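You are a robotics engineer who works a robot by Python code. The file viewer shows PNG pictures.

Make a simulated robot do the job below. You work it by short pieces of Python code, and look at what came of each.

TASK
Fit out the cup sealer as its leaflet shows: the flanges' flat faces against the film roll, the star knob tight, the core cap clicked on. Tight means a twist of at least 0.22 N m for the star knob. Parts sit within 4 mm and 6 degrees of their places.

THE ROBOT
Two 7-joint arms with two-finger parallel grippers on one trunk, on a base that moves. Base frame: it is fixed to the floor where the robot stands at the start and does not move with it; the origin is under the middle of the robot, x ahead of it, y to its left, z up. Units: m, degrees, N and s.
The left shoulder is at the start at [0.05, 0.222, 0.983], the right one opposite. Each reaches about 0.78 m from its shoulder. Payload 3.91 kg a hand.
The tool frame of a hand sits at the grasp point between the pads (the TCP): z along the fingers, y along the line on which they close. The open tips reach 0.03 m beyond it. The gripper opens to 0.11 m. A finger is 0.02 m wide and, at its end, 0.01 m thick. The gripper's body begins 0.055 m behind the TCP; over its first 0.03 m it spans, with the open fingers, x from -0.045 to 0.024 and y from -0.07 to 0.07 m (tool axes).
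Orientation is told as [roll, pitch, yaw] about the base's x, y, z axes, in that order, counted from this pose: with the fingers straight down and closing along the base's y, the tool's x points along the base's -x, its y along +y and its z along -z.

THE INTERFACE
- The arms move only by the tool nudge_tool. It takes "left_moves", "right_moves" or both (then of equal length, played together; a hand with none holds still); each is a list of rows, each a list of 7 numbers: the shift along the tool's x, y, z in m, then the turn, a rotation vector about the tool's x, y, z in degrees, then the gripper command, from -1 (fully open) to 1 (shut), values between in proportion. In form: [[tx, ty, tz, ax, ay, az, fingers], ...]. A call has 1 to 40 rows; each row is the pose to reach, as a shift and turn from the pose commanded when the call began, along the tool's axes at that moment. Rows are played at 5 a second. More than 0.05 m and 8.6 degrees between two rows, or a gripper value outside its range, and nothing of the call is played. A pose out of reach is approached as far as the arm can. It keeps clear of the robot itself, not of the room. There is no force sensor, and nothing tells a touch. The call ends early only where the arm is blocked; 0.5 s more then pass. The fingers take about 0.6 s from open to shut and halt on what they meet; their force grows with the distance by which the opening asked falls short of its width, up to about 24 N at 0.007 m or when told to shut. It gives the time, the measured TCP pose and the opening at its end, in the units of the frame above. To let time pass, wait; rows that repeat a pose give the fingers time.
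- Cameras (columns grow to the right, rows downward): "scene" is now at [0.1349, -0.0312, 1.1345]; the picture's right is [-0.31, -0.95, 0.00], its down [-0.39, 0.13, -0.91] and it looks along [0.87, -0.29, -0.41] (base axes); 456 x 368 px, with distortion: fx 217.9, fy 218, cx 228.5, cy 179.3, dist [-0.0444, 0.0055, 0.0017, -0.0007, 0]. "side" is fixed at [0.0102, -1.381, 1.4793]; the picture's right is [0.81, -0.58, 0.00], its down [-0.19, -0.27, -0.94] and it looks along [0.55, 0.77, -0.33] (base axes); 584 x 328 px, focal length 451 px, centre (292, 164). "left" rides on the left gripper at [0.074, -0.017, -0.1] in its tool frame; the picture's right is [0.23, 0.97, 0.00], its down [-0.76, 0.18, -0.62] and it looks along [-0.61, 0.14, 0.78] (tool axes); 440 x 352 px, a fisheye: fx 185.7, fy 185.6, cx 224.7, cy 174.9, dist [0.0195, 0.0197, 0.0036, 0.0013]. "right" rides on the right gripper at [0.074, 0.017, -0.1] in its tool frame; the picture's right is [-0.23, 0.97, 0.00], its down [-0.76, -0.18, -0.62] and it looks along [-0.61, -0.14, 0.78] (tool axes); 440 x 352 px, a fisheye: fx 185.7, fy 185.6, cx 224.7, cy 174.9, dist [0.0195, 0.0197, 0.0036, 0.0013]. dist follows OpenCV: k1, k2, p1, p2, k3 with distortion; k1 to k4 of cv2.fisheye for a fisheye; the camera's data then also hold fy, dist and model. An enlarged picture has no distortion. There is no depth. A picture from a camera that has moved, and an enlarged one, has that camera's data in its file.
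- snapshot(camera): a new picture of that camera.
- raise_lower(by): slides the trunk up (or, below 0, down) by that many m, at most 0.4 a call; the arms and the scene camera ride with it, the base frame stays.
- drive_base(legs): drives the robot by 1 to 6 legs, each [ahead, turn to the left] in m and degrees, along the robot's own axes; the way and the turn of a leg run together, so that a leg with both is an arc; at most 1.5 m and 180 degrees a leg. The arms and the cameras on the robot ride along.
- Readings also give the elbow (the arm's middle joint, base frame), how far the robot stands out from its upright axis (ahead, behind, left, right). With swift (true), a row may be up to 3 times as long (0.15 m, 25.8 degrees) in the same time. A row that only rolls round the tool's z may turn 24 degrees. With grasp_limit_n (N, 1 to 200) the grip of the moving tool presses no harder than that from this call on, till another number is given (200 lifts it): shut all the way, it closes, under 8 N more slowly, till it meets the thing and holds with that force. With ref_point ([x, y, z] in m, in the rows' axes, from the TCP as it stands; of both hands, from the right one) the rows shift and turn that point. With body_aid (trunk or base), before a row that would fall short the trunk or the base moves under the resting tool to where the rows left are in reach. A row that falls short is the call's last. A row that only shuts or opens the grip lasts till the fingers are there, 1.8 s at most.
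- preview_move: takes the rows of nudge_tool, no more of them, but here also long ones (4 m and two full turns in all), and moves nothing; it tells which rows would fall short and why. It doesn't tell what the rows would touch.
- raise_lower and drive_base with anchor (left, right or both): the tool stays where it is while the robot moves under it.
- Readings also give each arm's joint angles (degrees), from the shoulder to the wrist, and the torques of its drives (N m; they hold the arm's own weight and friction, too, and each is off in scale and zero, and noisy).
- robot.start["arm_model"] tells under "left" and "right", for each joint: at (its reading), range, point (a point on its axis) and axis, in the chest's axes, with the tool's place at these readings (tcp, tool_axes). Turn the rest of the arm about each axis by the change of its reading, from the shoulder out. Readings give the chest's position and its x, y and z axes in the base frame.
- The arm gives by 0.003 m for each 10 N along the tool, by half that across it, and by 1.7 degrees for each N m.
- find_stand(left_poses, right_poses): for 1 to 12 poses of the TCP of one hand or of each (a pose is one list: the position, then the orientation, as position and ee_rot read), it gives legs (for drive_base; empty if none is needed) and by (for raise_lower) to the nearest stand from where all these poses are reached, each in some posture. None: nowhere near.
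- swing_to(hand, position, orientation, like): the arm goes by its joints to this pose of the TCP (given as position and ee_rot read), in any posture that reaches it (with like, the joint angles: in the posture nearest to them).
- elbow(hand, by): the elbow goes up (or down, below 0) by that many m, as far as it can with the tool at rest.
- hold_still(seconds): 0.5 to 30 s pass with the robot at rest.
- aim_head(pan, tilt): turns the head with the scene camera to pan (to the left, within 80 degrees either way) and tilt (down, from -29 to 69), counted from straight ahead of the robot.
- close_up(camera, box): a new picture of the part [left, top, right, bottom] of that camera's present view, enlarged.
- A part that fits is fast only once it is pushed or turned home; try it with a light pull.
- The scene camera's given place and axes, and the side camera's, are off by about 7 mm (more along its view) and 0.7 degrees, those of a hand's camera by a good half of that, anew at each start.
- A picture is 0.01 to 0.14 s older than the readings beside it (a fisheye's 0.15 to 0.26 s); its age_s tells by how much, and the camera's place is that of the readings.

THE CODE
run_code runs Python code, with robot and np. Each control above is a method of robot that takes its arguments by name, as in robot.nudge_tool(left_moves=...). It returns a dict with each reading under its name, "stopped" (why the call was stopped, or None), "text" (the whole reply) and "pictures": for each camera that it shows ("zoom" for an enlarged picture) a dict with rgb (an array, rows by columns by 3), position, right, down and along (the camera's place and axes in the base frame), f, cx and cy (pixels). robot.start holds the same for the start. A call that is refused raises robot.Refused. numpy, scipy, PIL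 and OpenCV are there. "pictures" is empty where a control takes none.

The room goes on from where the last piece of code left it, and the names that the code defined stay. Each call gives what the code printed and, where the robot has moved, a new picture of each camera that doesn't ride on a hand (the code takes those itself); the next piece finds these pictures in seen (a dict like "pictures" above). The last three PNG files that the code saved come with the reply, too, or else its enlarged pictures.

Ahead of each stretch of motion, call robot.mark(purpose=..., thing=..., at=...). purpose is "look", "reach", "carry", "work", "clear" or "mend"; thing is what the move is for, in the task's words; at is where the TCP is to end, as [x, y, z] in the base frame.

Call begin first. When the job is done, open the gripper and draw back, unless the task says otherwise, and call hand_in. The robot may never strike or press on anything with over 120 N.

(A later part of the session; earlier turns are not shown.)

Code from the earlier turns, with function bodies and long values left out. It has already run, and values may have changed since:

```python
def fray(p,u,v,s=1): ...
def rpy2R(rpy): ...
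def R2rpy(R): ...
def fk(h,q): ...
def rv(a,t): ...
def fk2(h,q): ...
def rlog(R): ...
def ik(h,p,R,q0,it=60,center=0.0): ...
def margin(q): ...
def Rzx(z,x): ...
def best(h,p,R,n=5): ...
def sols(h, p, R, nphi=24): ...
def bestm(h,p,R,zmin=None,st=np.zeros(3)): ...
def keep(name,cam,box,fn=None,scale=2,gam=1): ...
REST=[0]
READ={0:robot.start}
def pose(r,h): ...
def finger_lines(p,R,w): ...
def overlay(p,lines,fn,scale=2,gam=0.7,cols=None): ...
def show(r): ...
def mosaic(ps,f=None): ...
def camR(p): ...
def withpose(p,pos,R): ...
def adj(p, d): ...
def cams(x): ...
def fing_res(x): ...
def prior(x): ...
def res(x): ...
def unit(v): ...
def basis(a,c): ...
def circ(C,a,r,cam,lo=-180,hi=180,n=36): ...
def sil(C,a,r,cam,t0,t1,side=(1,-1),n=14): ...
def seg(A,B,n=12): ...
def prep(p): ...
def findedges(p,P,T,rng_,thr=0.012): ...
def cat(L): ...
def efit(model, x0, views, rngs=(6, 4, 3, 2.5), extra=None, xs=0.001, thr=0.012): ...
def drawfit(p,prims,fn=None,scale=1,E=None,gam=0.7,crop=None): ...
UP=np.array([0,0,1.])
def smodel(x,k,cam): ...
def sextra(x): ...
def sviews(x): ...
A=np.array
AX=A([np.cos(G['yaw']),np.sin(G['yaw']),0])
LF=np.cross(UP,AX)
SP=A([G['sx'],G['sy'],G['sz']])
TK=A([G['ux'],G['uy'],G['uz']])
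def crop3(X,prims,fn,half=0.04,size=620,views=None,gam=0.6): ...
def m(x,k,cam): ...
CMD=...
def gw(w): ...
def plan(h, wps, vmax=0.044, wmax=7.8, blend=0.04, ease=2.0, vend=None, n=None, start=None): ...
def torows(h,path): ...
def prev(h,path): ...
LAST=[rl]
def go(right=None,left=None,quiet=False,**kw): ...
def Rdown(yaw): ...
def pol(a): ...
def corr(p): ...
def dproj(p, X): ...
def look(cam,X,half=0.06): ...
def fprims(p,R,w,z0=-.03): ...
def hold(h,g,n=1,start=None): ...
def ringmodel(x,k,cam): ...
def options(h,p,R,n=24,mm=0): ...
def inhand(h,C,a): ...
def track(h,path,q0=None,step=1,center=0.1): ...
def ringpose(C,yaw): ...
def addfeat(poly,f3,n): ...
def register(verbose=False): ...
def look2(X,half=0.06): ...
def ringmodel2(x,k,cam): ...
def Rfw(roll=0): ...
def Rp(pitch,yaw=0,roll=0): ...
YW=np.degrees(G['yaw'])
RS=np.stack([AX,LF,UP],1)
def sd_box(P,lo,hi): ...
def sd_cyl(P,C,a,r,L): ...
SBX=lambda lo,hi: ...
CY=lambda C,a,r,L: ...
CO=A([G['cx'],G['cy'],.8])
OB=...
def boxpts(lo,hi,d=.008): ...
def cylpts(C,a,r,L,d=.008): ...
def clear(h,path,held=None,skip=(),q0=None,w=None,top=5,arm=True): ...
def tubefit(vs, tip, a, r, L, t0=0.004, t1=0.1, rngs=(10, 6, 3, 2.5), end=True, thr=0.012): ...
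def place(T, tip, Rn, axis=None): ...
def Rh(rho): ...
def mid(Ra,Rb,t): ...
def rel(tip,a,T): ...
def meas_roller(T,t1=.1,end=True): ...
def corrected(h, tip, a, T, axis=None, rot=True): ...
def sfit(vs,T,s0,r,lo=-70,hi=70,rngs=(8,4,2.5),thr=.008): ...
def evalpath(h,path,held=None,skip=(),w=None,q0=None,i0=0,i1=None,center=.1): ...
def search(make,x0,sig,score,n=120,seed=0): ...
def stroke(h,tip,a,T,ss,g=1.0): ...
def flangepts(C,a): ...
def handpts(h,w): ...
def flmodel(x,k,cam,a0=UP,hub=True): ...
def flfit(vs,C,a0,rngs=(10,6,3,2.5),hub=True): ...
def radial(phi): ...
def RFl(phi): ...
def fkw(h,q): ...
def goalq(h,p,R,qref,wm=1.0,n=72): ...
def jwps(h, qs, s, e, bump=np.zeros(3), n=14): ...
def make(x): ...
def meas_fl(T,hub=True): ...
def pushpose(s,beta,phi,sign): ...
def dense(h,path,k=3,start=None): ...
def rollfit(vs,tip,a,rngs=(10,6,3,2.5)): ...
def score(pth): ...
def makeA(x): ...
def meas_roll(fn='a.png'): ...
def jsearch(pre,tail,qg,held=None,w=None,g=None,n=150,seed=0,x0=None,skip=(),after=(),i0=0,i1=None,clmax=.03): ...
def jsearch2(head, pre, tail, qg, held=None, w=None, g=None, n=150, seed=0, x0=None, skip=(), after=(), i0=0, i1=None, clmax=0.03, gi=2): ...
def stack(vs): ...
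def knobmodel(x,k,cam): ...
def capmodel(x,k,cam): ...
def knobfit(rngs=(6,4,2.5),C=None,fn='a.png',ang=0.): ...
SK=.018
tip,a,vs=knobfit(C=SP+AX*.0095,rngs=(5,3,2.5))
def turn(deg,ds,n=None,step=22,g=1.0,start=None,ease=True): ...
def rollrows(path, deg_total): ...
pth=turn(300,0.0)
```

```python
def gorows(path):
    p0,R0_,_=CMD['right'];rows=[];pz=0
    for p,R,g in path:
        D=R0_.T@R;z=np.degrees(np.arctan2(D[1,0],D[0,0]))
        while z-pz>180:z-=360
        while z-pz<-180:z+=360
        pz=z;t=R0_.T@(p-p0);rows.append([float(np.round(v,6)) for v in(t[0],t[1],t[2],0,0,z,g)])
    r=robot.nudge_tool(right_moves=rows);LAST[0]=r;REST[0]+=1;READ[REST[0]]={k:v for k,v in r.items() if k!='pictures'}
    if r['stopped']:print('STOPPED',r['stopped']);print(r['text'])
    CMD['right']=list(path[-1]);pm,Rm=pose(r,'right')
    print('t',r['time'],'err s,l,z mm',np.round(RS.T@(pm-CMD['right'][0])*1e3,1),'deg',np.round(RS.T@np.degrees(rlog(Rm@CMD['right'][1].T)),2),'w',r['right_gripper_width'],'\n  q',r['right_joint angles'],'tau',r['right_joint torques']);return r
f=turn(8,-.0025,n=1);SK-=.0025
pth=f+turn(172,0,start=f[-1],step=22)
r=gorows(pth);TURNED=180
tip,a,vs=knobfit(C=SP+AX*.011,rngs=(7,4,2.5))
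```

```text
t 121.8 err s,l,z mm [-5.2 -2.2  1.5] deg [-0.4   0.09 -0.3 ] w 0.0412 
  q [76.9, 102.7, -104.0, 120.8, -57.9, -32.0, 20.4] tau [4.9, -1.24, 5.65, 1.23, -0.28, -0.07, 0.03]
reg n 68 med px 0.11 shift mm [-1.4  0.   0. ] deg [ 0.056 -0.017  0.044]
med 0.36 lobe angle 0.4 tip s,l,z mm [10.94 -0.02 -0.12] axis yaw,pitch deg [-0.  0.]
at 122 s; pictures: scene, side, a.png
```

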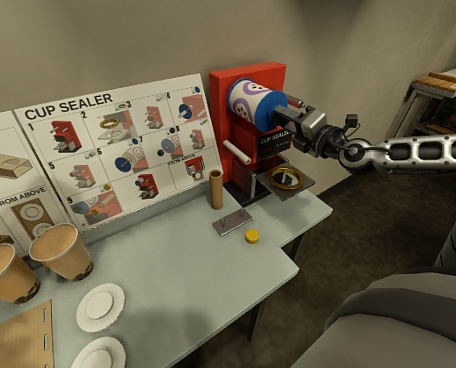

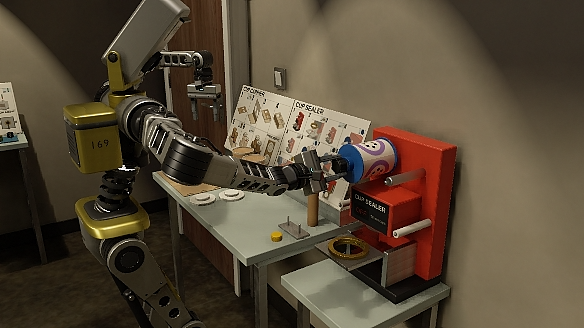

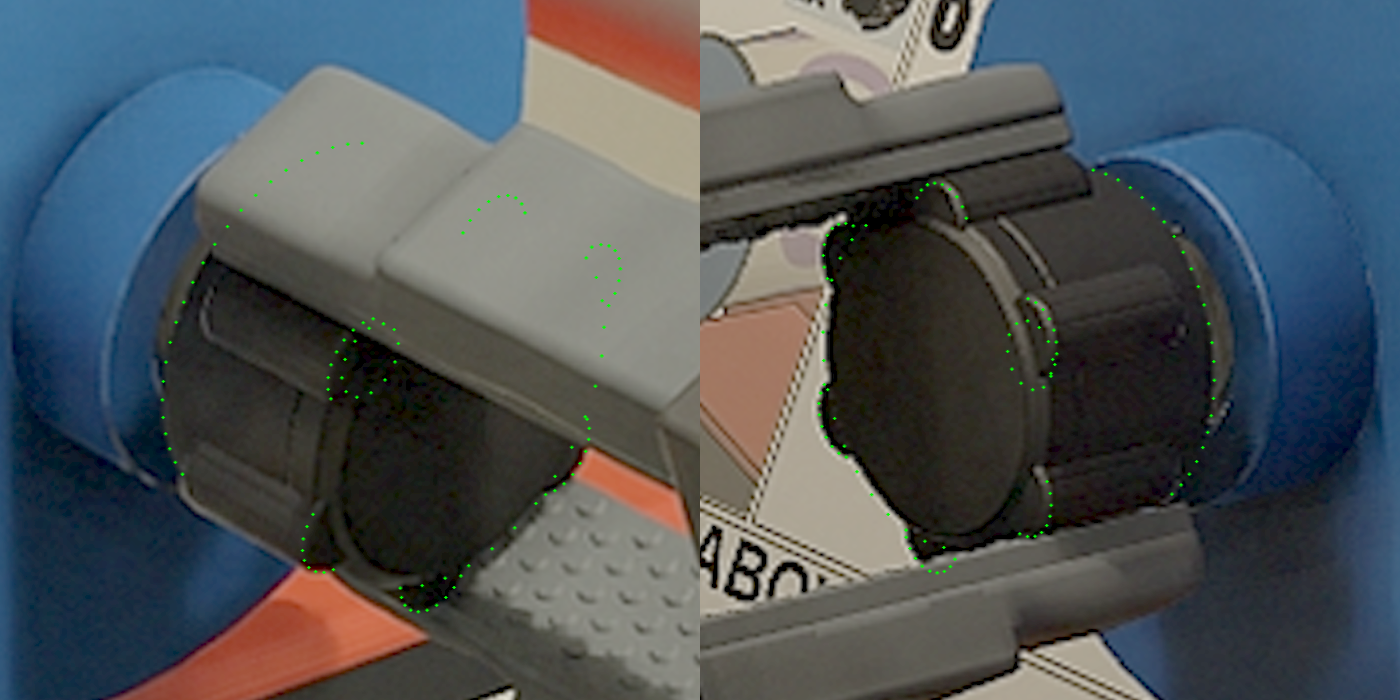

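```python
def kpos(): return .00945+.003*TURNED/360
def do_turn(deg,s_end,g=1.0,pre=(),post=()):
    global SK
    st=pre[-1] if pre else None
    try:
        pth=turn(deg,s_end-SK,step=23,g=g,start=st);pth=list(pre)+pth+[[pth[-1][0],pth[-1][1],k] for k in post];r=gorows(pth)
    except robot.Refused as ex:
        print('refused:',ex)
        f=turn(np.sign(deg)*8,s_end-SK,n=1,g=g,start=st);pth=f+turn(deg-np.sign(deg)*8,0,step=23,g=g,start=f[-1]);pth=list(pre)+pth+[[pth[-1][0],pth[-1][1],k] for k in post];r=gorows(pth)
    SK=s_end;return r
TURNED=300;r=do_turn(120,kpos()+.001)
OPEN=gw(.058)
r=do_turn(-300,kpos()+.0005,g=OPEN,pre=hold('right',OPEN,1))
tip,a,vs=knobfit(C=SP+AX*kpos(),rngs=(5,3,2.5))
```

```text
t 123.6 err s,l,z mm [-1.1 -1.4 -0.7] deg [-0.28  0.11 -0.15] w 0.0412 
  q [94.0, 103.9, -118.6, 120.6, -56.9, -28.8, 136.4] tau [3.86, -2.13, 6.11, 1.48, -0.25, -0.43, -0.02]
t 127.5 err s,l,z mm [-0.7 -0.9  0.5] deg [-0.   -0.17  0.05] w 0.0582 
  q [56.1, 102.2, -86.2, 120.8, -59.5, -36.0, -154.6] tau [3.99, 4.92, 5.37, 0.46, -0.37, -0.91, 0.05]
reg n 66 med px 0.11 shift mm [ 0.4  0.3 -1.6] deg [-0.021  0.037  0.007]
med 0.47 lobe angle 0.1 tip s,l,z mm [11.96  0.04  0.03] axis yaw,pitch deg [-0.  0.]
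at 127 s; pictures: scene, side, a.png
```

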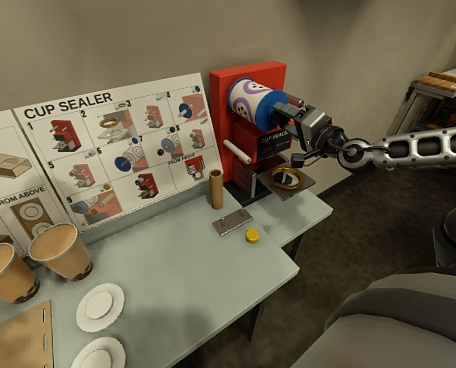

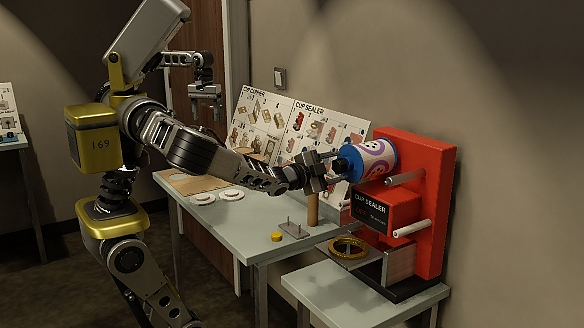

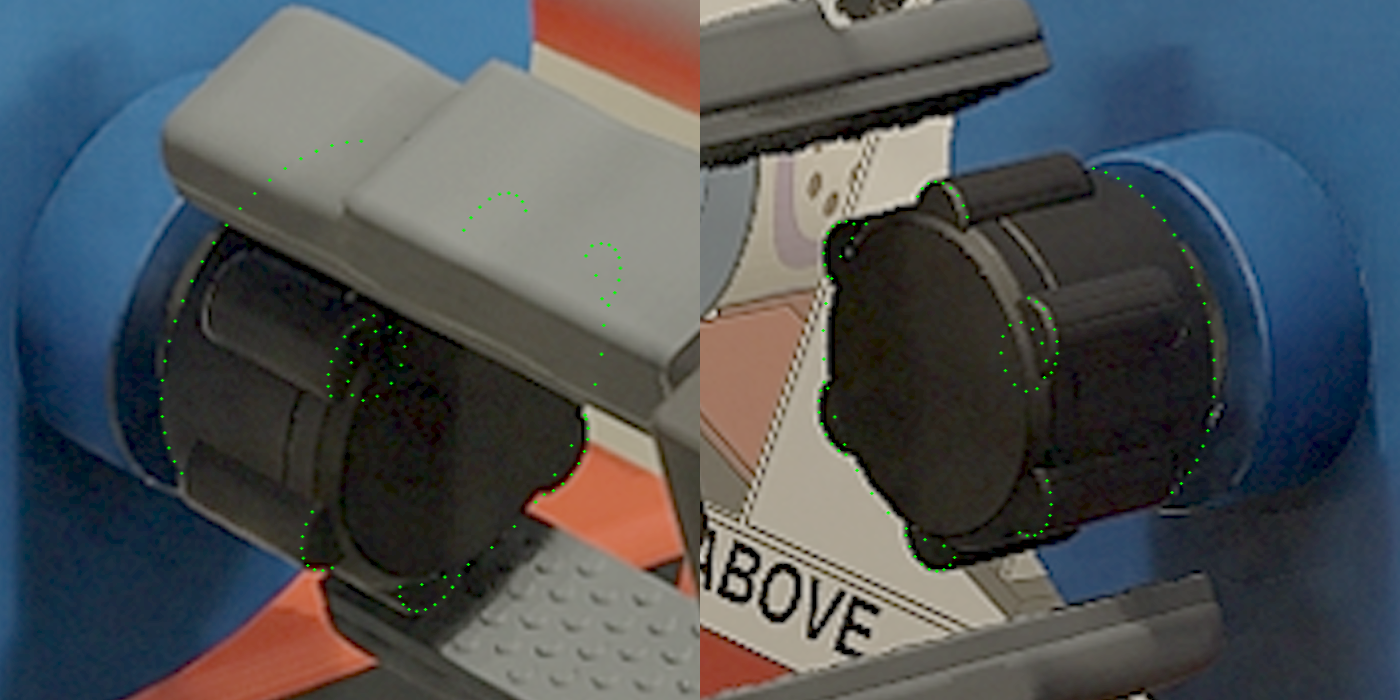

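```python
TURNED=600;r=do_turn(300,kpos()+.0007,pre=hold('right',1.0,1))
if not r['stopped'] and abs(r['right_joint torques'][6])<.15:
    r=do_turn(-300,kpos()+.0005,g=OPEN,pre=hold('right',OPEN,1))
    TURNED=840;r=do_turn(240,kpos()+.0007,pre=hold('right',1.0,1))
tip,a,vs=knobfit(C=SP+AX*kpos(),rngs=(4,3,2.5));print(kpos())
```

```text
t 131.3 err s,l,z mm [-0.  -1.5 -0.3] deg [0.15 0.26 0.05] w 0.0409 
  q [93.4, 103.5, -117.2, 120.5, -55.4, -28.2, 135.8] tau [4.52, -1.05, 5.54, 2.99, -0.55, -0.32, 0.05]
t 135.3 err s,l,z mm [ 0.5 -0.1 -0.1] deg [-0.1   0.   -0.15] w 0.0582 
  q [56.8, 101.5, -86.6, 120.4, -58.5, -35.8, -155.7] tau [4.34, 5.0, 5.68, 0.64, -0.34, -0.9, -0.01]
t 138.6 err s,l,z mm [ 0.6 -2.7  1.1] deg [-0.   -0.09 -0.2 ] w 0.0414 
  q [85.2, 102.1, -110.9, 119.7, -57.5, -30.6, 79.3] tau [4.27, -1.11, 4.95, 2.82, -0.4, -0.27, 0.03]
reg n 67 med px 0.1 shift mm [ 0.1 -0.3  0.7] deg [-0.039  0.004  0.018]
med 0.5 lobe angle 0.4 tip s,l,z mm [16.41  0.18 -0.14] axis yaw,pitch deg [-0.  0.]
0.01645
at 139 s; pictures: scene, side, a.png
```

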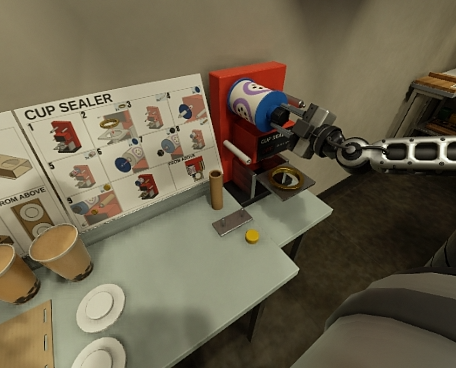

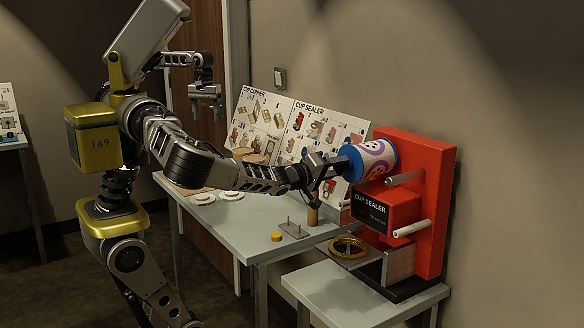

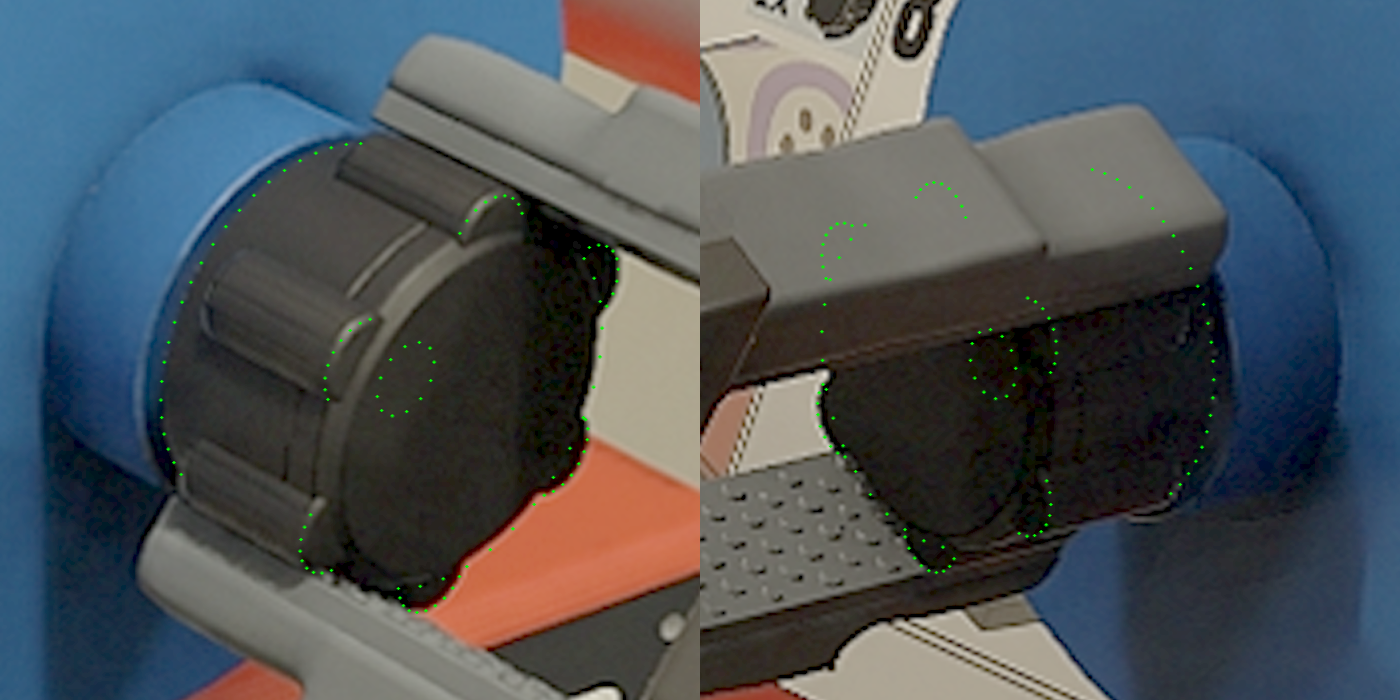

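```python
TURNED=900;r=do_turn(60,kpos()+.0007)
def t7(r): return r['right_joint torques'][6]
if abs(t7(r))<.15:
    r=do_turn(-300,kpos()+.0005,g=OPEN,pre=hold('right',OPEN,1))
    TURNED=975;r=do_turn(75,kpos()+.0007,pre=hold('right',1.0,1))
tip,a,vs=knobfit(C=SP+AX*kpos(),rngs=(3,2.5));print(kpos())
print('hub face',sfit(vs[:1],SP-UP*.0008,.0185,.0205,-50,50,rngs=(2,2)))
```

```text
t 139.8 err s,l,z mm [-0.2 -2.7 -0.3] deg [ 0.08 -0.06 -0.25] w 0.0414 
  q [90.9, 102.5, -115.8, 119.8, -56.6, -29.6, 137.5] tau [4.45, -0.71, 5.17, 2.49, -0.5, -0.16, 0.06]
t 143.7 err s,l,z mm [-0.3 -0.9  1.3] deg [-0.2   0.17 -0.05] w 0.0581 
  q [56.5, 101.3, -85.9, 120.1, -58.0, -35.2, -156.1] tau [4.08, 5.12, 5.5, 0.6, -0.29, -0.81, 0.07]
t 145.5 err s,l,z mm [ 0.1 -0.8  2.8] deg [-0.2  -0.    0.15] w 0.041 
  q [60.8, 101.2, -89.5, 119.8, -58.3, -34.3, -81.3] tau [2.95, 3.93, 3.36, 0.43, 0.09, -0.06, 0.06]
reg n 66 med px 0.11 shift mm [-0.1  0.4 -0.7] deg [-0.004  0.02   0.005]
med 0.84 lobe angle 0.2 tip s,l,z mm [17.58 -0.   -0.3 ] axis yaw,pitch deg [-0.  0.]
0.017575
hub face (0.0179, 0.04)
at 145 s; pictures: scene, side, a.png
```

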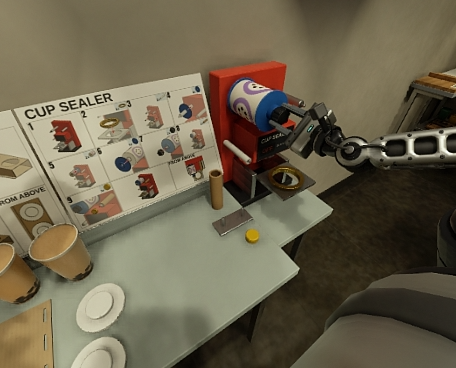

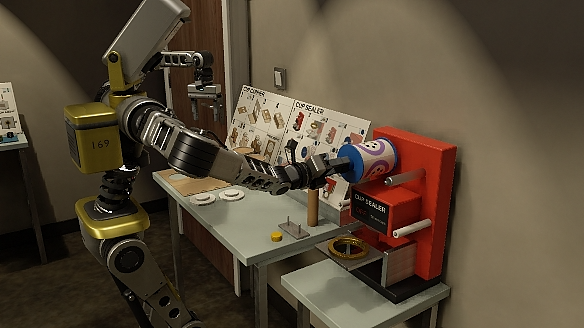

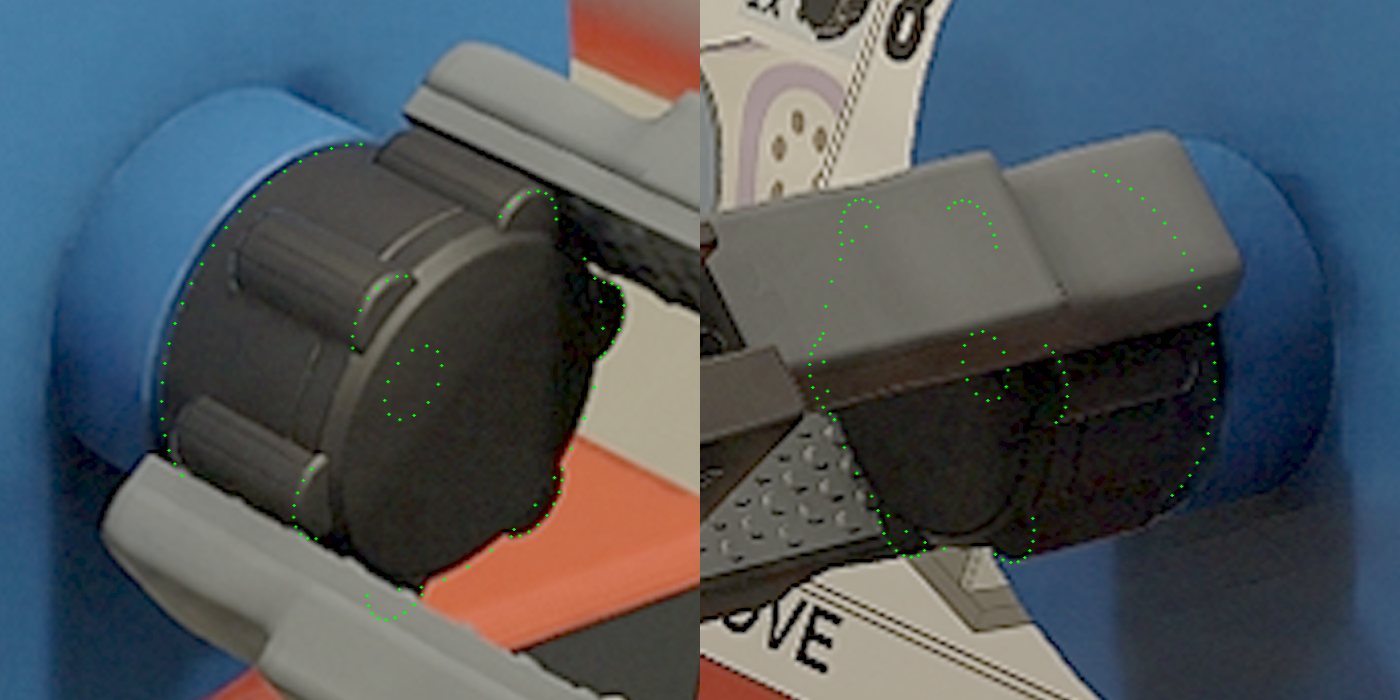

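```python
for i in range(9):
    TURNED+=20;r=gorows(turn(20,.00017,n=1));SK+=.00017
    if r['stopped'] or abs(t7(r))>.16:break
print(TURNED)
tip,a,vs=knobfit(C=SP+AX*kpos(),rngs=(3,2.5));print(kpos())
```

```text
t 146.1 err s,l,z mm [ 0.2 -1.   3. ] deg [-0.3  -0.04  0.16] w 0.041 
  q [65.6, 101.0, -94.0, 119.5, -58.8, -33.7, -61.7] tau [3.08, 3.67, 3.64, 0.63, -0.15, -0.13, 0.07]
t 146.6 err s,l,z mm [ 0.7 -2.7  1.6] deg [ 0.1  -0.13  0.15] w 0.041 
  q [66.8, 101.0, -94.9, 119.5, -58.7, -33.6, -41.6] tau [3.02, 2.73, 3.68, 1.25, -0.21, -0.14, 0.05]
t 147.3 err s,l,z mm [ 0.8 -3.1  1.5] deg [ 0.2  -0.29  0.21] w 0.041 
  q [70.5, 101.3, -97.7, 119.6, -58.2, -32.8, -22.4] tau [3.63, 1.76, 4.32, 1.2, -0.19, -0.06, 0.03]
t 147.8 err s,l,z mm [-1.1 -1.8  2.4] deg [-0.1  -0.29 -0.04] w 0.041 
  q [71.7, 101.2, -98.9, 119.6, -58.1, -32.7, -2.9] tau [3.27, 1.55, 4.08, 1.43, -0.28, -0.16, 0.03]
t 148.5 err s,l,z mm [-1.1 -2.   2.1] deg [ 0.3  -0.33 -0.12] w 0.041 
  q [73.0, 101.2, -100.0, 119.7, -57.8, -32.7, 16.8] tau [4.15, 0.73, 4.56, 2.57, -0.44, 0.01, 0.02]
t 149.0 err s,l,z mm [-0.1 -2.3  0.6] deg [-1.   -0.29 -0.37] w 0.0411 
  q [74.2, 101.2, -101.1, 119.7, -57.2, -32.6, 34.8] tau [4.06, 0.59, 5.25, 2.69, -0.01, -0.14, 0.51]
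1095
reg n 68 med px 0.11 shift mm [ 0.2  0.3 -1.7] deg [-0.006  0.034  0.03 ]
med 0.61 lobe angle 1.0 tip s,l,z mm [18.85 -0.11 -0.44] axis yaw,pitch deg [-0.  0.]
0.018575
at 149 s; pictures: scene, side, a.png
```

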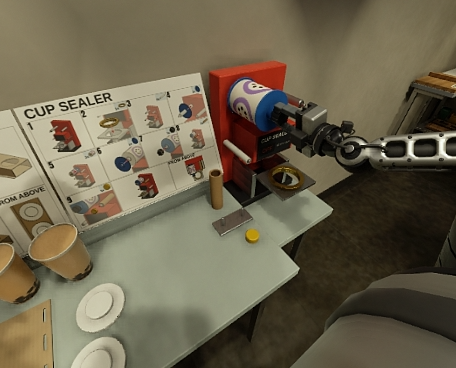

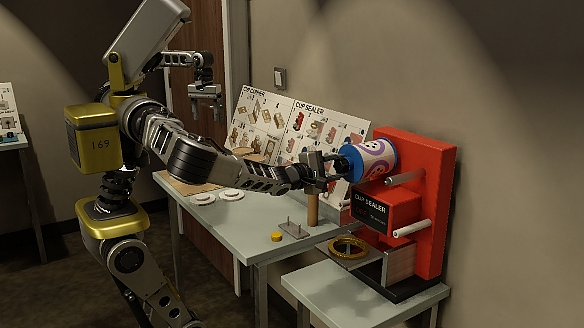

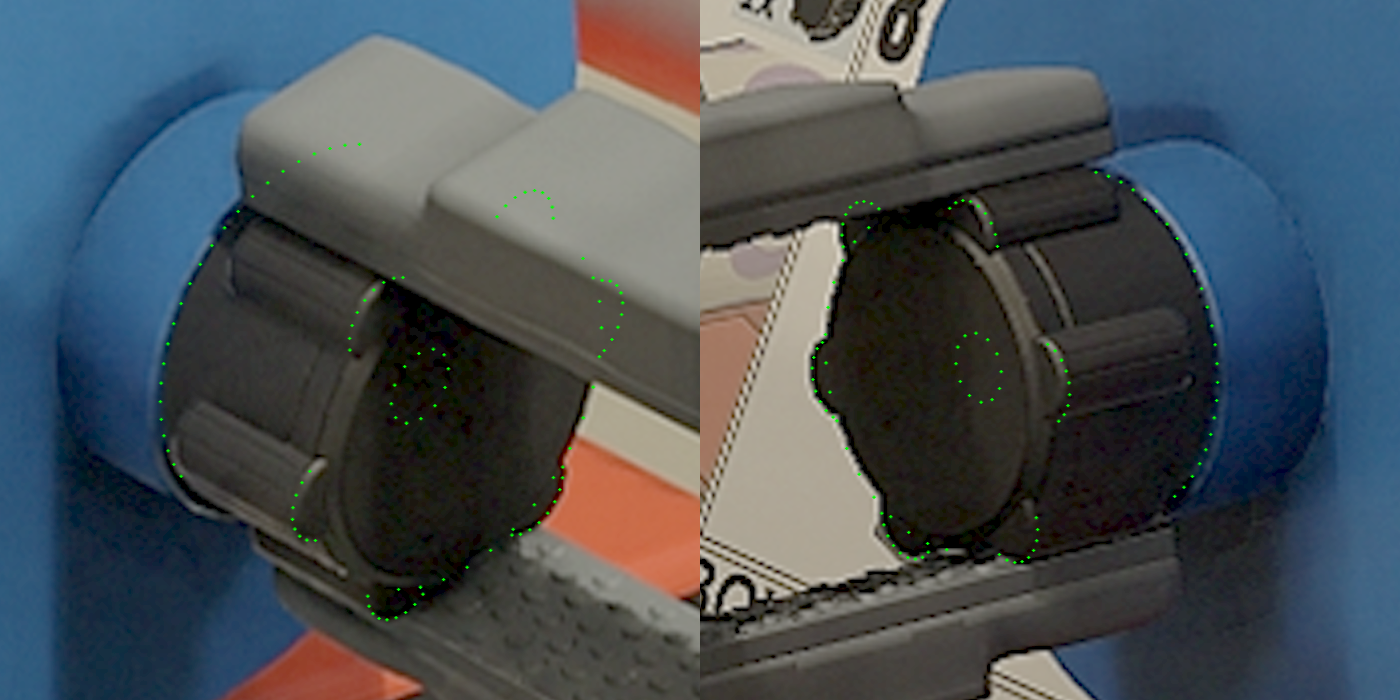

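```python
p0,R0_,_=CMD['right']
robot.mark(purpose='clear',thing='star knob',at=list(p0-AX*.04))
op=hold('right',OPEN,1)
r=go(right=op+plan('right',[(p0-AX*.04,)],start=op[-1],vmax=.025,ease=1.2))
tip,a,vs=knobfit(C=SP+AX*kpos(),rngs=(3,2.5))
OB['knobon']=CY(SP-AX*.008,AX,.024,.027)
COT=CO+UP*.13;CDEP=.027;cz=.93+.03-CDEP
p0,R0_,_=CMD['right'];Rc=Rdown(-125)
pre=(COT+UP*.07,Rc);qg=goalq('right',*pre,A([100,45,-112,90,-80,78,0.]));print(np.round(qg))
pth,x=jsearch2([(p0-AX*.006+LF*.01,)],pre,[([*CO[:2],cz],)],qg,w=.058,g=gw(.056),i0=2,i1=-3,n=150,x0=np.r_[np.zeros(7),-.02,0,0.02])
clear('right',dense('right',pth,2),arm=False);clear('right',pth);track('right',pth,step=2);prev('right',pth);
```

```text
right t 150.5 at [ 0.7464 -0.5009  1.0633] err mm [ 0.3 -0.8 -0.6] deg [0.2  0.09 0.12] w 0.0581 
  q [76.4, 108.8, -105.7, 125.5, -63.5, -32.2, 39.5] tau [3.04, 1.82, 5.4, 0.88, -0.39, -0.75, 0.03] elbow [0.3067, -0.5625, 1.1918] chest [0.3367, -0.0503, 1.1799]
reg n 68 med px 0.12 shift mm [ 0.3  0.2 -0.9] deg [-0.038  0.033  0.005]
med 0.46 lobe angle 1.2 tip s,l,z mm [18.84  0.04 -0.24] axis yaw,pitch deg [-0.  0.]
[ 103.   46. -109.   83.  -80.   82.  -20.]
search 149 [ 5.371 -4.154  7.705  2.882 -5.854  6.662 -1.608 -0.038 -0.001  0.014] (np.float64(8.891566543166125), 17, np.float64(0.031), 22, array([ 87.,  47., -97.,  82., -91.,  81., -20.]), 7, np.float64(0.343))
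  clearances: [('fing', 'core', 10, 40), ('fing', 'knobon', 14, 3), ('body', 'flange2', 29, 32), ('fing', 'stud', 32, 2), ('body', 'knobon', 35, 16)] | joint margin 99 [  76.  109. -106.  126.  -64.  -32.   40.]
  clearances: [('fing', 'core', 10, 20), ('fing', 'knobon', 14, 1), ('body', 'flange2', 30, 16), ('fing', 'stud', 32, 1), ('fing', 'flange2', 35, 3)] | joint margin 17 [ 87.  47. -97.  82. -91.  81. -20.]
   0 [ 0.745 -0.492  1.064] [  76.  109. -106.  126.  -63.  -33.   38.] m 18 e 0.0 elbow [ 0.31 -0.56  1.2 ]
   2 [ 0.76  -0.45   1.061] [  75.  105. -102.  127.  -66.  -23.   33.] m 17 e 0.0 elbow [ 0.32 -0.57  1.19]
   4 [ 0.777 -0.406  1.06 ] [ 76. 101. -97. 125. -71. -11.  29.] m 19 e 0.0 elbow [ 0.35 -0.57  1.19]
   6 [ 0.789 -0.367  1.06 ] [ 76.  96. -92. 123. -76.   3.  25.] m 21 e 0.0 elbow [ 0.37 -0.57  1.18]
   8 [ 0.798 -0.335  1.061] [ 79.  89. -88. 121. -79.  17.  20.] m 23 e 0.0 elbow [ 0.41 -0.57  1.18]
   10 [ 0.808 -0.311  1.06 ] [ 82.  82. -85. 118. -81.  31.  14.] m 26 e 0.0 elbow [ 0.44 -0.57  1.18]
   12 [ 0.817 -0.302  1.042] [ 85.  75. -85. 112. -83.  46.   7.] m 32 e 0.0 elbow [ 0.48 -0.56  1.17]
   14 [ 0.826 -0.306  1.017] [ 87.  67. -87. 105. -84.  60.  -1.] m 39 e 0.0 elbow [ 0.52 -0.54  1.18]
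   16 [ 0.835 -0.315  1.002] [ 90.  58. -90.  96. -86.  73.  -9.] m 42 e 0.0 elbow [ 0.56 -0.52  1.18]
   18 [ 0.844 -0.327  0.998] [ 93.  50. -93.  86. -87.  86. -17.] m 29 e 0.0 elbow [ 0.59 -0.49  1.19]
   20 [ 0.846 -0.33   0.944] [ 88.  47. -97.  82. -90.  82. -20.] m 33 e 0.0 elbow [ 0.6  -0.48  1.17]
   21 [ 0.846 -0.33   0.933] [ 87.  47. -97.  82. -91.  81. -20.] m 34 e 0.0 elbow [ 0.6  -0.48  1.17]
22 rows: every row is in reach
at 151 s; pictures: scene, side, a.png
```

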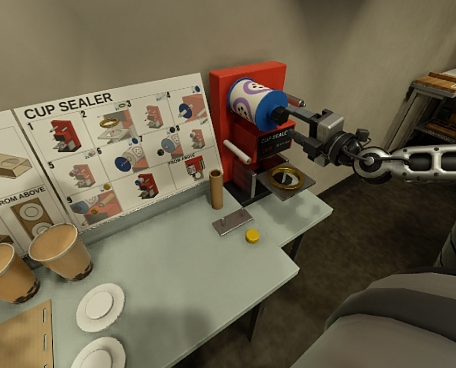

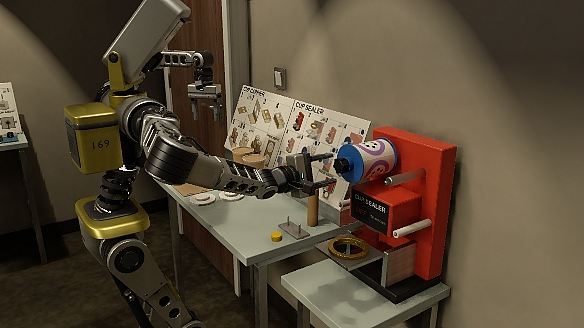

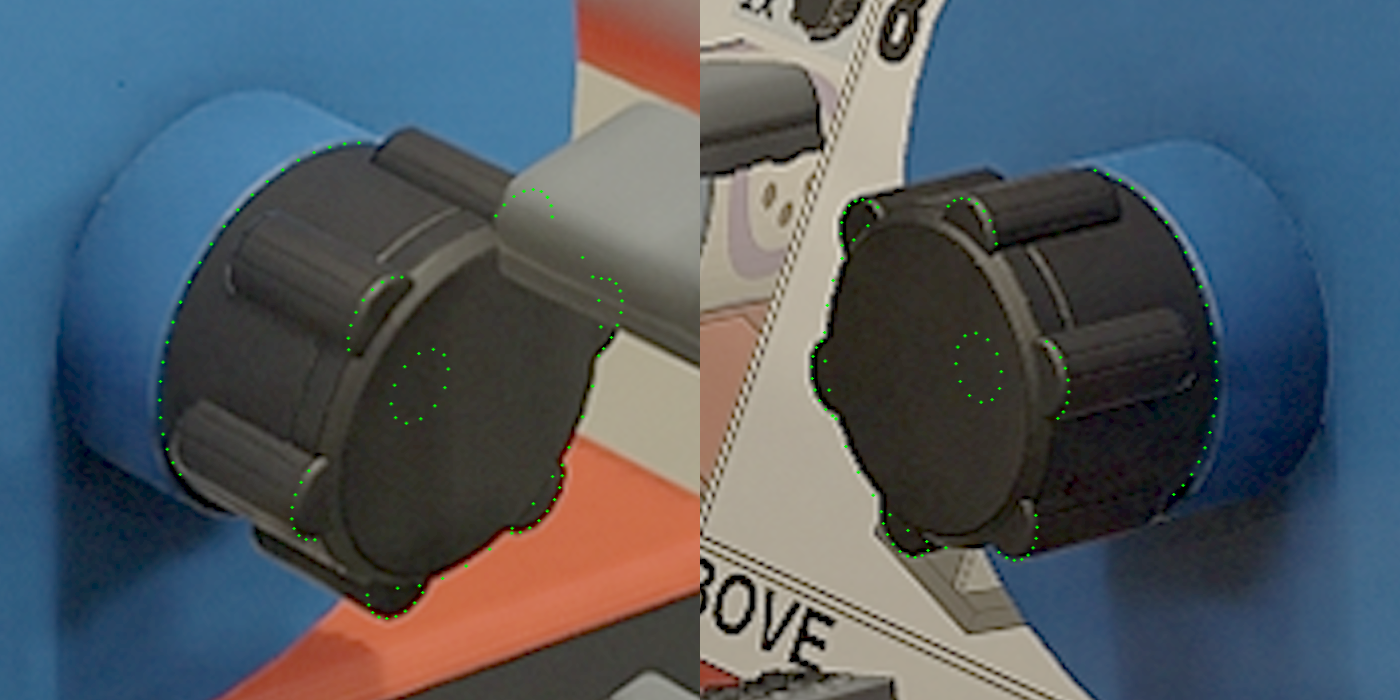

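```python
pth2=pth[:19]+[[A([CO[0],CO[1],z]),Rc,pth[-1][2]] for z in(.98,.958,.941,cz)]
robot.mark(purpose='reach',thing='cardboard core',at=[*CO[:2],cz])
r=go(right=pth2)
vs=look2(COT,.05)
crop3(COT,lambda c:fprims(*CMD['right'][:2],r['right_gripper_width'])+[circ(COT,UP,.018,c,n=30)],'a.png',.05,600,vs)
```

```text
right t 155.5 at [ 0.8461 -0.33    0.9327] err mm [ 0.  -0.2 -0.3] deg [0.14 0.02 0.  ] w 0.0562 
  q [81.4, 46.9, -87.8, 82.1, -95.1, 85.1, -20.1] tau [14.3, 0.53, 5.69, 0.5, -0.03, -0.11, 0.0] elbow [0.5987, -0.478, 1.1488] chest [0.3367, -0.0503, 1.1795]
reg n 61 med px 0.11 shift mm [ 0.4  0.2 -1.3] deg [-0.035  0.032  0.006]
at 156 s; pictures: scene, side, a.png
```

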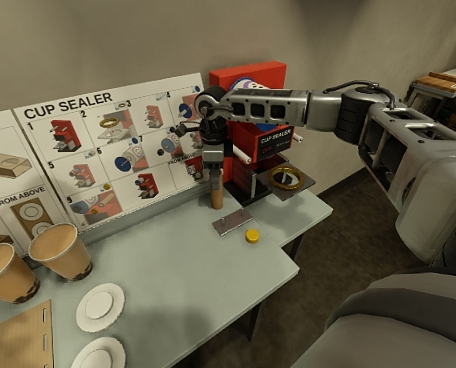

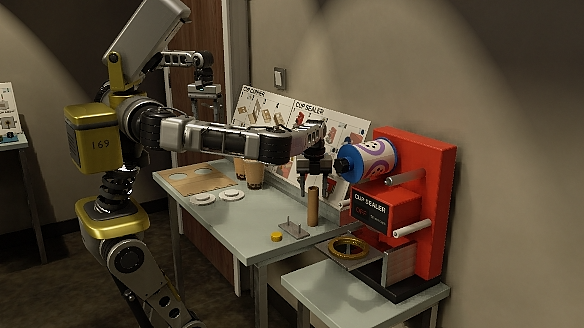

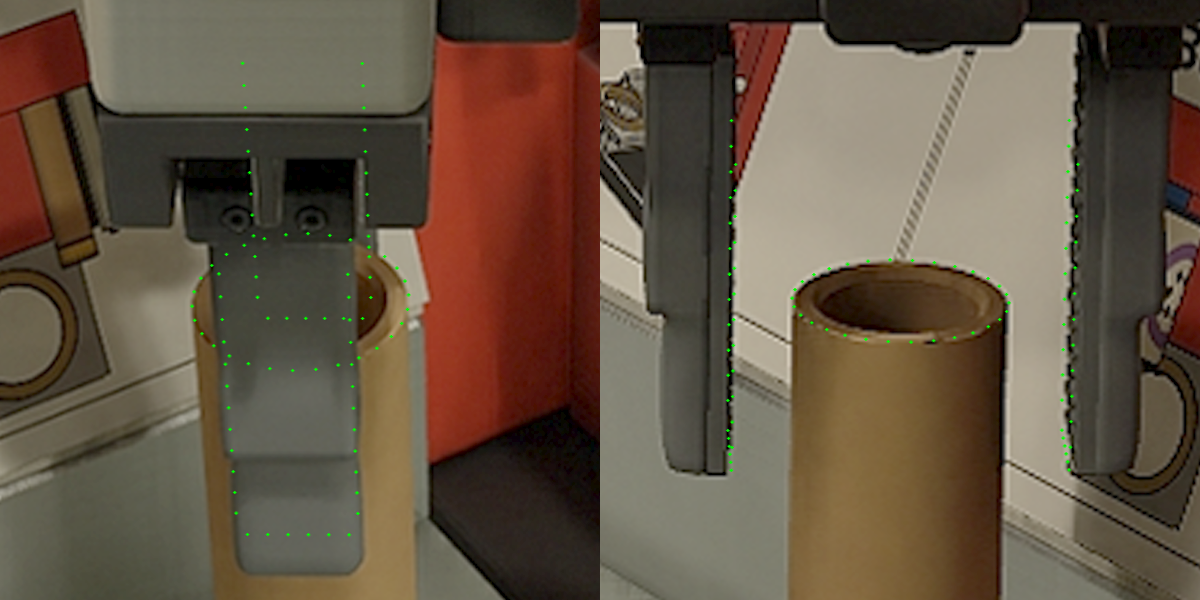

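```python
r=go(right=hold('right',1,1))
coT=inhand('right',CO,-UP);OB.pop('core');held=cylpts(coT[0],-coT[1],.018,.13)
p0,R0_,_=CMD['right']
e=place(coT,TK-AX*.008,Rh(-15));pre=(e[0]-AX*.028+LF*.01-UP*.01,mid(e[1],R0_,.06))
qg=goalq('right',*pre,A([60,110,-95,110,-50,-45,-20.]));print(np.round(qg))
ins=[[e[0]+AX*s,e[1],1] for s in(.04,.08,.12,.15)]
pth,x=jsearch2([(p0+UP*.05-AX*.02,)],pre,[e],qg,held,w=.036,after=ins,i0=3,i1=-2,n=200,x0=np.r_[np.zeros(7),-.07,0,0.0])
d=dense('right',pth,3);clear('right',d[6:-5],held,arm=False);track('right',pth+ins,step=3);prev('right',pth+ins);
```

```text
right t 156.3 at [ 0.8463 -0.3299  0.9328] err mm [ 0.2 -0.1 -0.2] deg [ 0.08 -0.06 -0.  ] w 0.0343 
  q [81.4, 46.9, -87.8, 82.1, -95.2, 85.1, -20.1] tau [14.21, 0.81, 5.64, 0.73, 0.06, -0.03, 0.0] elbow [0.5987, -0.478, 1.1488] chest [0.3367, -0.0503, 1.1795]
[  36.  117.  -89.  105. -103.  -51.   30.]
search 178 [10.321 -1.602  0.103  6.929  4.858  8.8    0.35  -0.081  0.002  0.003] (np.float64(-5.087981514088444), 25, np.float64(0.02), 18, array([  58.,   90.,  -84.,   82., -104.,  -27.,   32.]), 14, np.float64(0.436))
  clearances: [('held', 'rollerL', 18, 28), ('body', 'knobon', 18, 15), ('body', 'flange2', 20, 4), ('held', 'head', 20, 29), ('cam', 'knobon', 20, 22)] | joint margin 99 [ 81.  47. -88.  82. -95.  85. -20.]
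   0 [ 0.842 -0.33   0.943] [ 82.  48. -88.  84. -95.  86. -19.] m 29 e 0.0 elbow [ 0.6  -0.48  1.15]
   3 [ 0.808 -0.345  0.963] [ 81.  62. -85.  99. -93.  78.  -9.] m 37 e 0.0 elbow [ 0.54 -0.53  1.16]
   6 [ 0.777 -0.378  0.948] [ 73.  80. -84. 113. -96.  52.   3.] m 31 e 0.0 elbow [ 0.45 -0.56  1.16]
   9 [ 0.748 -0.43   0.952] [ 66.  97. -89. 119. -98.  23.  11.] m 25 e 0.0 elbow [ 0.37 -0.57  1.19]
   12 [ 0.711 -0.534  0.957] [  49.  109.  -90.  114. -100.  -15.   19.] m 30 e 0.0 elbow [ 0.33 -0.56  1.23]
   15 [ 0.674 -0.621  1.031] [  49.  116.  -96.  105. -108.  -43.   31.] m 31 e 0.0 elbow [ 0.3  -0.55  1.25]
   18 [ 0.736 -0.636  1.05 ] [  54.  108.  -92.   98. -101.  -39.   29.] m 39 e 0.0 elbow [ 0.33 -0.56  1.22]
   21 [ 0.845 -0.639  1.05 ] [  58.   90.  -83.   82. -104.  -27.   32.] m 57 e 0.0 elbow [ 0.4  -0.57  1.17]
22 rows: every row is in reach
at 156 s; pictures: scene, side
```

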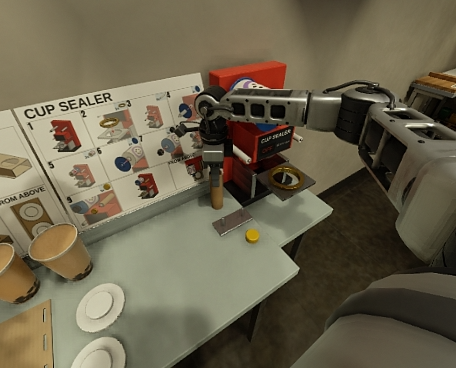

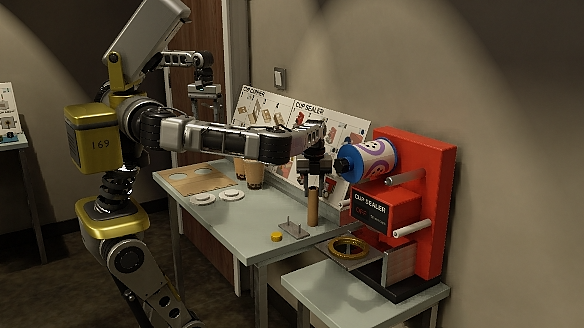

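```python
x0=x.copy();x0[7]=-.09;x0[:7]*=.5
pth,x=jsearch2([(p0+UP*.035-AX*.008,),(p0+UP*.06-AX*.06+LF*.005,)],pre,[e],qg,held,w=.036,after=ins,i0=3,i1=-2,n=200,x0=x0,seed=2)
d=dense('right',pth,3);clear('right',d[6:-5],held,arm=False);track('right',pth+ins,step=3);prev('right',pth+ins);
```

```text
search 179 [ 11.417   4.966  -0.883  -2.286 -10.147   2.887   0.997  -0.101   0.026   0.01 ] (np.float64(-5.109825080837652), 21, np.float64(0.021), 19, array([  76.,   90., -102.,   82., -104.,  -27.,   32.]), 14, np.float64(0.451))
  clearances: [('body', 'knobon', 19, 18), ('held', 'rollerL', 20, 25), ('held', 'peg2', 21, 10), ('held', 'peg1', 21, 5), ('held', 'pinL', 22, 25)] | joint margin 99 [ 81.  47. -88.  82. -95.  85. -20.]
   0 [ 0.843 -0.33   0.943] [ 82.  47. -88.  83. -95.  86. -19.] m 29 e 0.0 elbow [ 0.6  -0.48  1.15]
   3 [ 0.783 -0.332  0.987] [ 87.  60. -87. 104. -92.  87.  -8.] m 28 e 0.0 elbow [ 0.55 -0.52  1.17]
   6 [ 0.768 -0.379  0.971] [  80.   78.  -86.  115. -100.   67.    4.] m 29 e 0.0 elbow [ 0.46 -0.56  1.17]
   9 [ 0.744 -0.453  0.975] [  75.   98.  -89.  122. -110.   42.   14.] m 22 e 0.0 elbow [ 0.36 -0.57  1.19]
   12 [ 0.704 -0.535  0.987] [  76.  115. -100.  121. -118.   10.   21.] m 23 e 0.0 elbow [ 0.28 -0.55  1.21]
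   15 [ 0.671 -0.602  1.01 ] [  65.  119. -104.  109. -117.  -28.   30.] m 28 e 0.0 elbow [ 0.27 -0.54  1.23]
   18 [ 0.696 -0.635  1.05 ] [  70.  115. -106.  102. -111.  -37.   33.] m 32 e 0.0 elbow [ 0.28 -0.55  1.21]
   21 [ 0.815 -0.638  1.05 ] [  75.   95. -102.   87. -104.  -28.   30.] m 45 e 0.0 elbow [ 0.38 -0.57  1.18]
   22 [ 0.845 -0.639  1.05 ] [  75.   90. -101.   82. -104.  -27.   32.] m 46 e 0.0 elbow [ 0.4  -0.57  1.17]
23 rows: every row is in reach
at 156 s; pictures: scene, side
```

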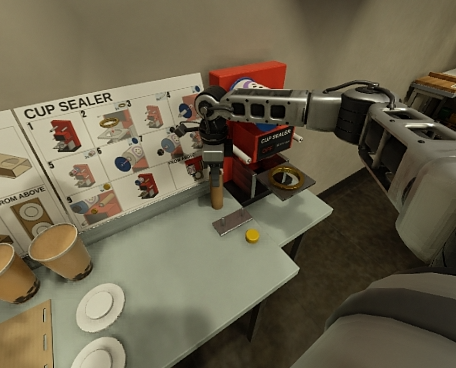

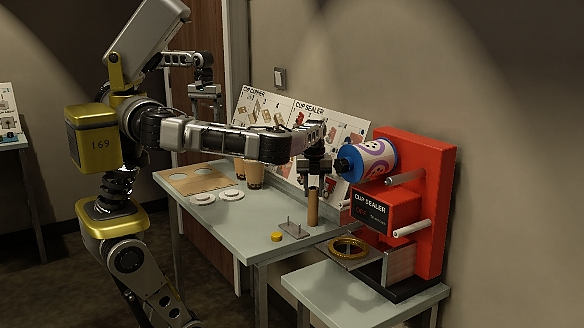

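```python
def make(x):
    f=np.clip(x[9:12],0,.97)
    return plan('right',[(p0+UP*.04-AX*.006,),(x[0:3],mid(R0_,e[1],f[0])),(x[3:6],mid(R0_,e[1],f[1])),(x[6:9],mid(R0_,e[1],f[2])),(e[0]-AX*.022,mid(R0_,e[1],.97)),e],wmax=8.2,blend=.03)
def score(pth):
    mm,cl,tr,q,jm=evalpath('right',pth+ins,held,w=.036,i0=2,i1=-6)
    L=sum(np.linalg.norm(a[0]-b[0]) for a,b in zip(pth,pth[1:]))
    return (-100 if mm<0 else min(mm,14)+min(cl,.035)*1000-len(pth)*.7-tr*.01-jm*.3-40*L),round(mm),round(cl,3),len(pth),np.round(q),round(jm),round(L,3)
x0=[.76,-.325,1.01,.69,-.44,1.01,.665,-.57,1.02,.08,.33,.72];print(score(make(A(x0))))
x=search(make,x0,[.015]*9+[.06]*3,score,n=150)
pth=make(x);d=dense('right',pth,3);clear('right',d[6:-5],held,arm=False);track('right',pth+ins,step=3);prev('right',pth+ins);
```

```text
(-100, -9, 0, 18, array([ 157.,  117., -147.,   87.,  -27.,   13.,  -73.]), 12, np.float64(0.462))
search 149 [ 0.76  -0.325  1.01   0.69  -0.44   1.01   0.665 -0.57   1.02   0.08   0.33   0.72 ] (-100, -9, 0, 18, array([ 157.,  117., -147.,   87.,  -27.,   13.,  -73.]), 12, np.float64(0.462))
  clearances: [('held', 'takeup', 25, 42), ('held', 'peg1', 29, 3), ('held', 'peg2', 38, 7), ('body', 'flange2', 39, 1), ('held', 'stand', 40, 0)] | joint margin 99 [ 81.  47. -88.  82. -95.  85. -20.]
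   0 [ 0.844 -0.33   0.943] [ 82.  47. -88.  83. -95.  86. -20.] m 29 e 0.0 elbow [ 0.6  -0.48  1.15]
   3 [ 0.765 -0.329  1.007] [ 87.  65. -84. 111. -92.  86.  -5.] m 29 e 0.0 elbow [ 0.53 -0.53  1.18]
   6 [ 0.701 -0.422  1.01 ] [ 82.  99. -84. 126. -90.  61. -12.] m 18 e 0.0 elbow [ 0.36 -0.57  1.19]
   9 [ 0.679 -0.499  1.015] [ 85. 118. -96. 122. -74.  36. -32.] m 22 e 0.0 elbow [ 0.26 -0.54  1.19]
   12 [ 0.666 -0.57   1.021] [ 104.  128. -112.  112.  -49.   29.  -58.] m 19 e 0.0 elbow [ 0.22 -0.52  1.13]
   15 [ 0.673 -0.626  1.046] [ 123.  134. -121.  104.  -34.   26.  -68.] m 13 e 0.0 elbow [ 0.23 -0.5   1.07]
   18 [ 0.736 -0.636  1.05 ] [ 136.  126. -133.   98.  -28.   18.  -72.] m 14 e 0.0 elbow [ 0.28 -0.52  1.05]
   21 [ 0.845 -0.639  1.05 ] [ 163.  115. -147.   84.  -19.   12.  -80.] m 0 e 135.4 elbow [ 0.37 -0.55  1.07]
22 rows: right hand would fall short: row 21, 22 (row 21: joint 1, 3 at its end (1 is at the shoulder); short by 0.007 m and 0.0 degrees; another posture of the arm reaches the last pose; with body_aid the robot looks for a place from which the rows are in reach)
at 156 s; pictures: scene, side
```

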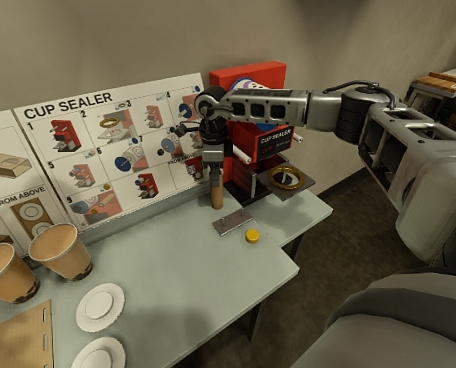

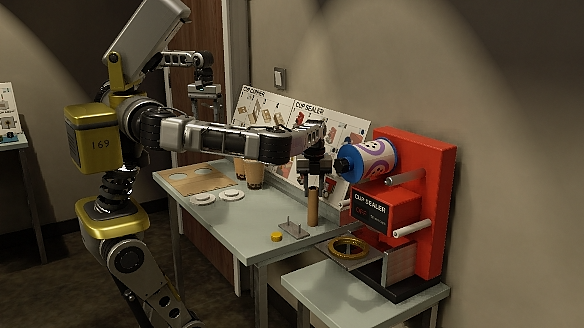

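```python
print(np.abs(Rp(90,YW,195)-Rh(-15)).max(),np.abs(Rp(0,0,125)-Rc).max())
def make(x):
    Ra=Rp(*x[15:18])
    return plan('right',[(p0+UP*.04-AX*.006,),(x[0:3],Rp(*x[9:12])),(x[3:6],Rp(*x[12:15])),(x[6:9],Ra),(e[0]-AX*.022,mid(Ra,e[1],.9)),e],wmax=8.2,blend=.03)
x0=[.76,-.325,1.005,.70,-.43,.985,.67,-.565,1.0, 5,0,128, 28,-8,142, 60,-10,165];print(score(make(A(x0))))
x=search(make,x0,[.015]*9+[6]*9,score,n=170)
pth=make(x);d=dense('right',pth,3);clear('right',d[6:-5],held,arm=False);track('right',pth+ins,step=3);prev('right',pth+ins);
```

```text
1.1102230246251565e-16 0.0
(np.float64(-5.2703928547858965), 10, np.float64(0.026), 19, array([  89.,   90., -115.,   82., -104.,  -27.,   31.]), 13, np.float64(0.467))
search 145 [  0.77   -0.334   1.003   0.713  -0.437   1.013   0.655  -0.57    1.004   6.304   8.528 135.038  13.269  -9.095 128.731  59.016 -14.456 160.611] (np.float64(1.591041430982802), 14, np.float64(0.03), 20, array([  80.,   90., -105.,   82., -104.,  -27.,   31.]), 15, np.float64(0.455))
  clearances: [('held', 'takeup', 25, 48), ('held', 'peg2', 28, 4), ('body', 'knobon', 31, 12), ('held', 'peg1', 33, 2), ('body', 'flange2', 37, 1)] | joint margin 99 [ 81.  47. -88.  82. -95.  85. -20.]
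   0 [ 0.844 -0.33   0.944] [ 83.  47. -88.  83. -95.  86. -20.] m 29 e 0.0 elbow [ 0.6  -0.48  1.15]
   3 [ 0.764 -0.348  1.004] [ 88.  66. -86. 111. -94.  87.  -7.] m 28 e 0.0 elbow [ 0.52 -0.54  1.18]
   6 [ 0.708 -0.449  1.012] [ 88.  92. -85. 123. -99.  78.  -8.] m 21 e 0.0 elbow [ 0.39 -0.57  1.18]
   9 [ 0.683 -0.505  1.008] [  86.  112.  -92.  130. -111.   52.    0.] m 14 e 0.0 elbow [ 0.29 -0.56  1.19]
   12 [ 0.659 -0.561  1.005] [  93.  126. -108.  129. -132.   28.   17.] m 15 e 0.0 elbow [ 0.22 -0.52  1.17]
   15 [ 0.665 -0.603  1.027] [  79.  125. -105.  117. -117.   -7.   18.] m 22 e 0.0 elbow [ 0.23 -0.53  1.21]
   18 [ 0.687 -0.635  1.05 ] [  72.  117. -107.  103. -114.  -34.   34.] m 30 e 0.0 elbow [ 0.27 -0.55  1.21]
   21 [ 0.775 -0.637  1.05 ] [  78.  102. -106.   93. -107.  -29.   31.] m 41 e 0.0 elbow [ 0.34 -0.57  1.19]
   23 [ 0.845 -0.639  1.05 ] [  79.   90. -105.   82. -104.  -27.   31.] m 42 e 0.0 elbow [ 0.4  -0.57  1.17]
24 rows: every row is in reach
at 156 s; pictures: scene, side
```

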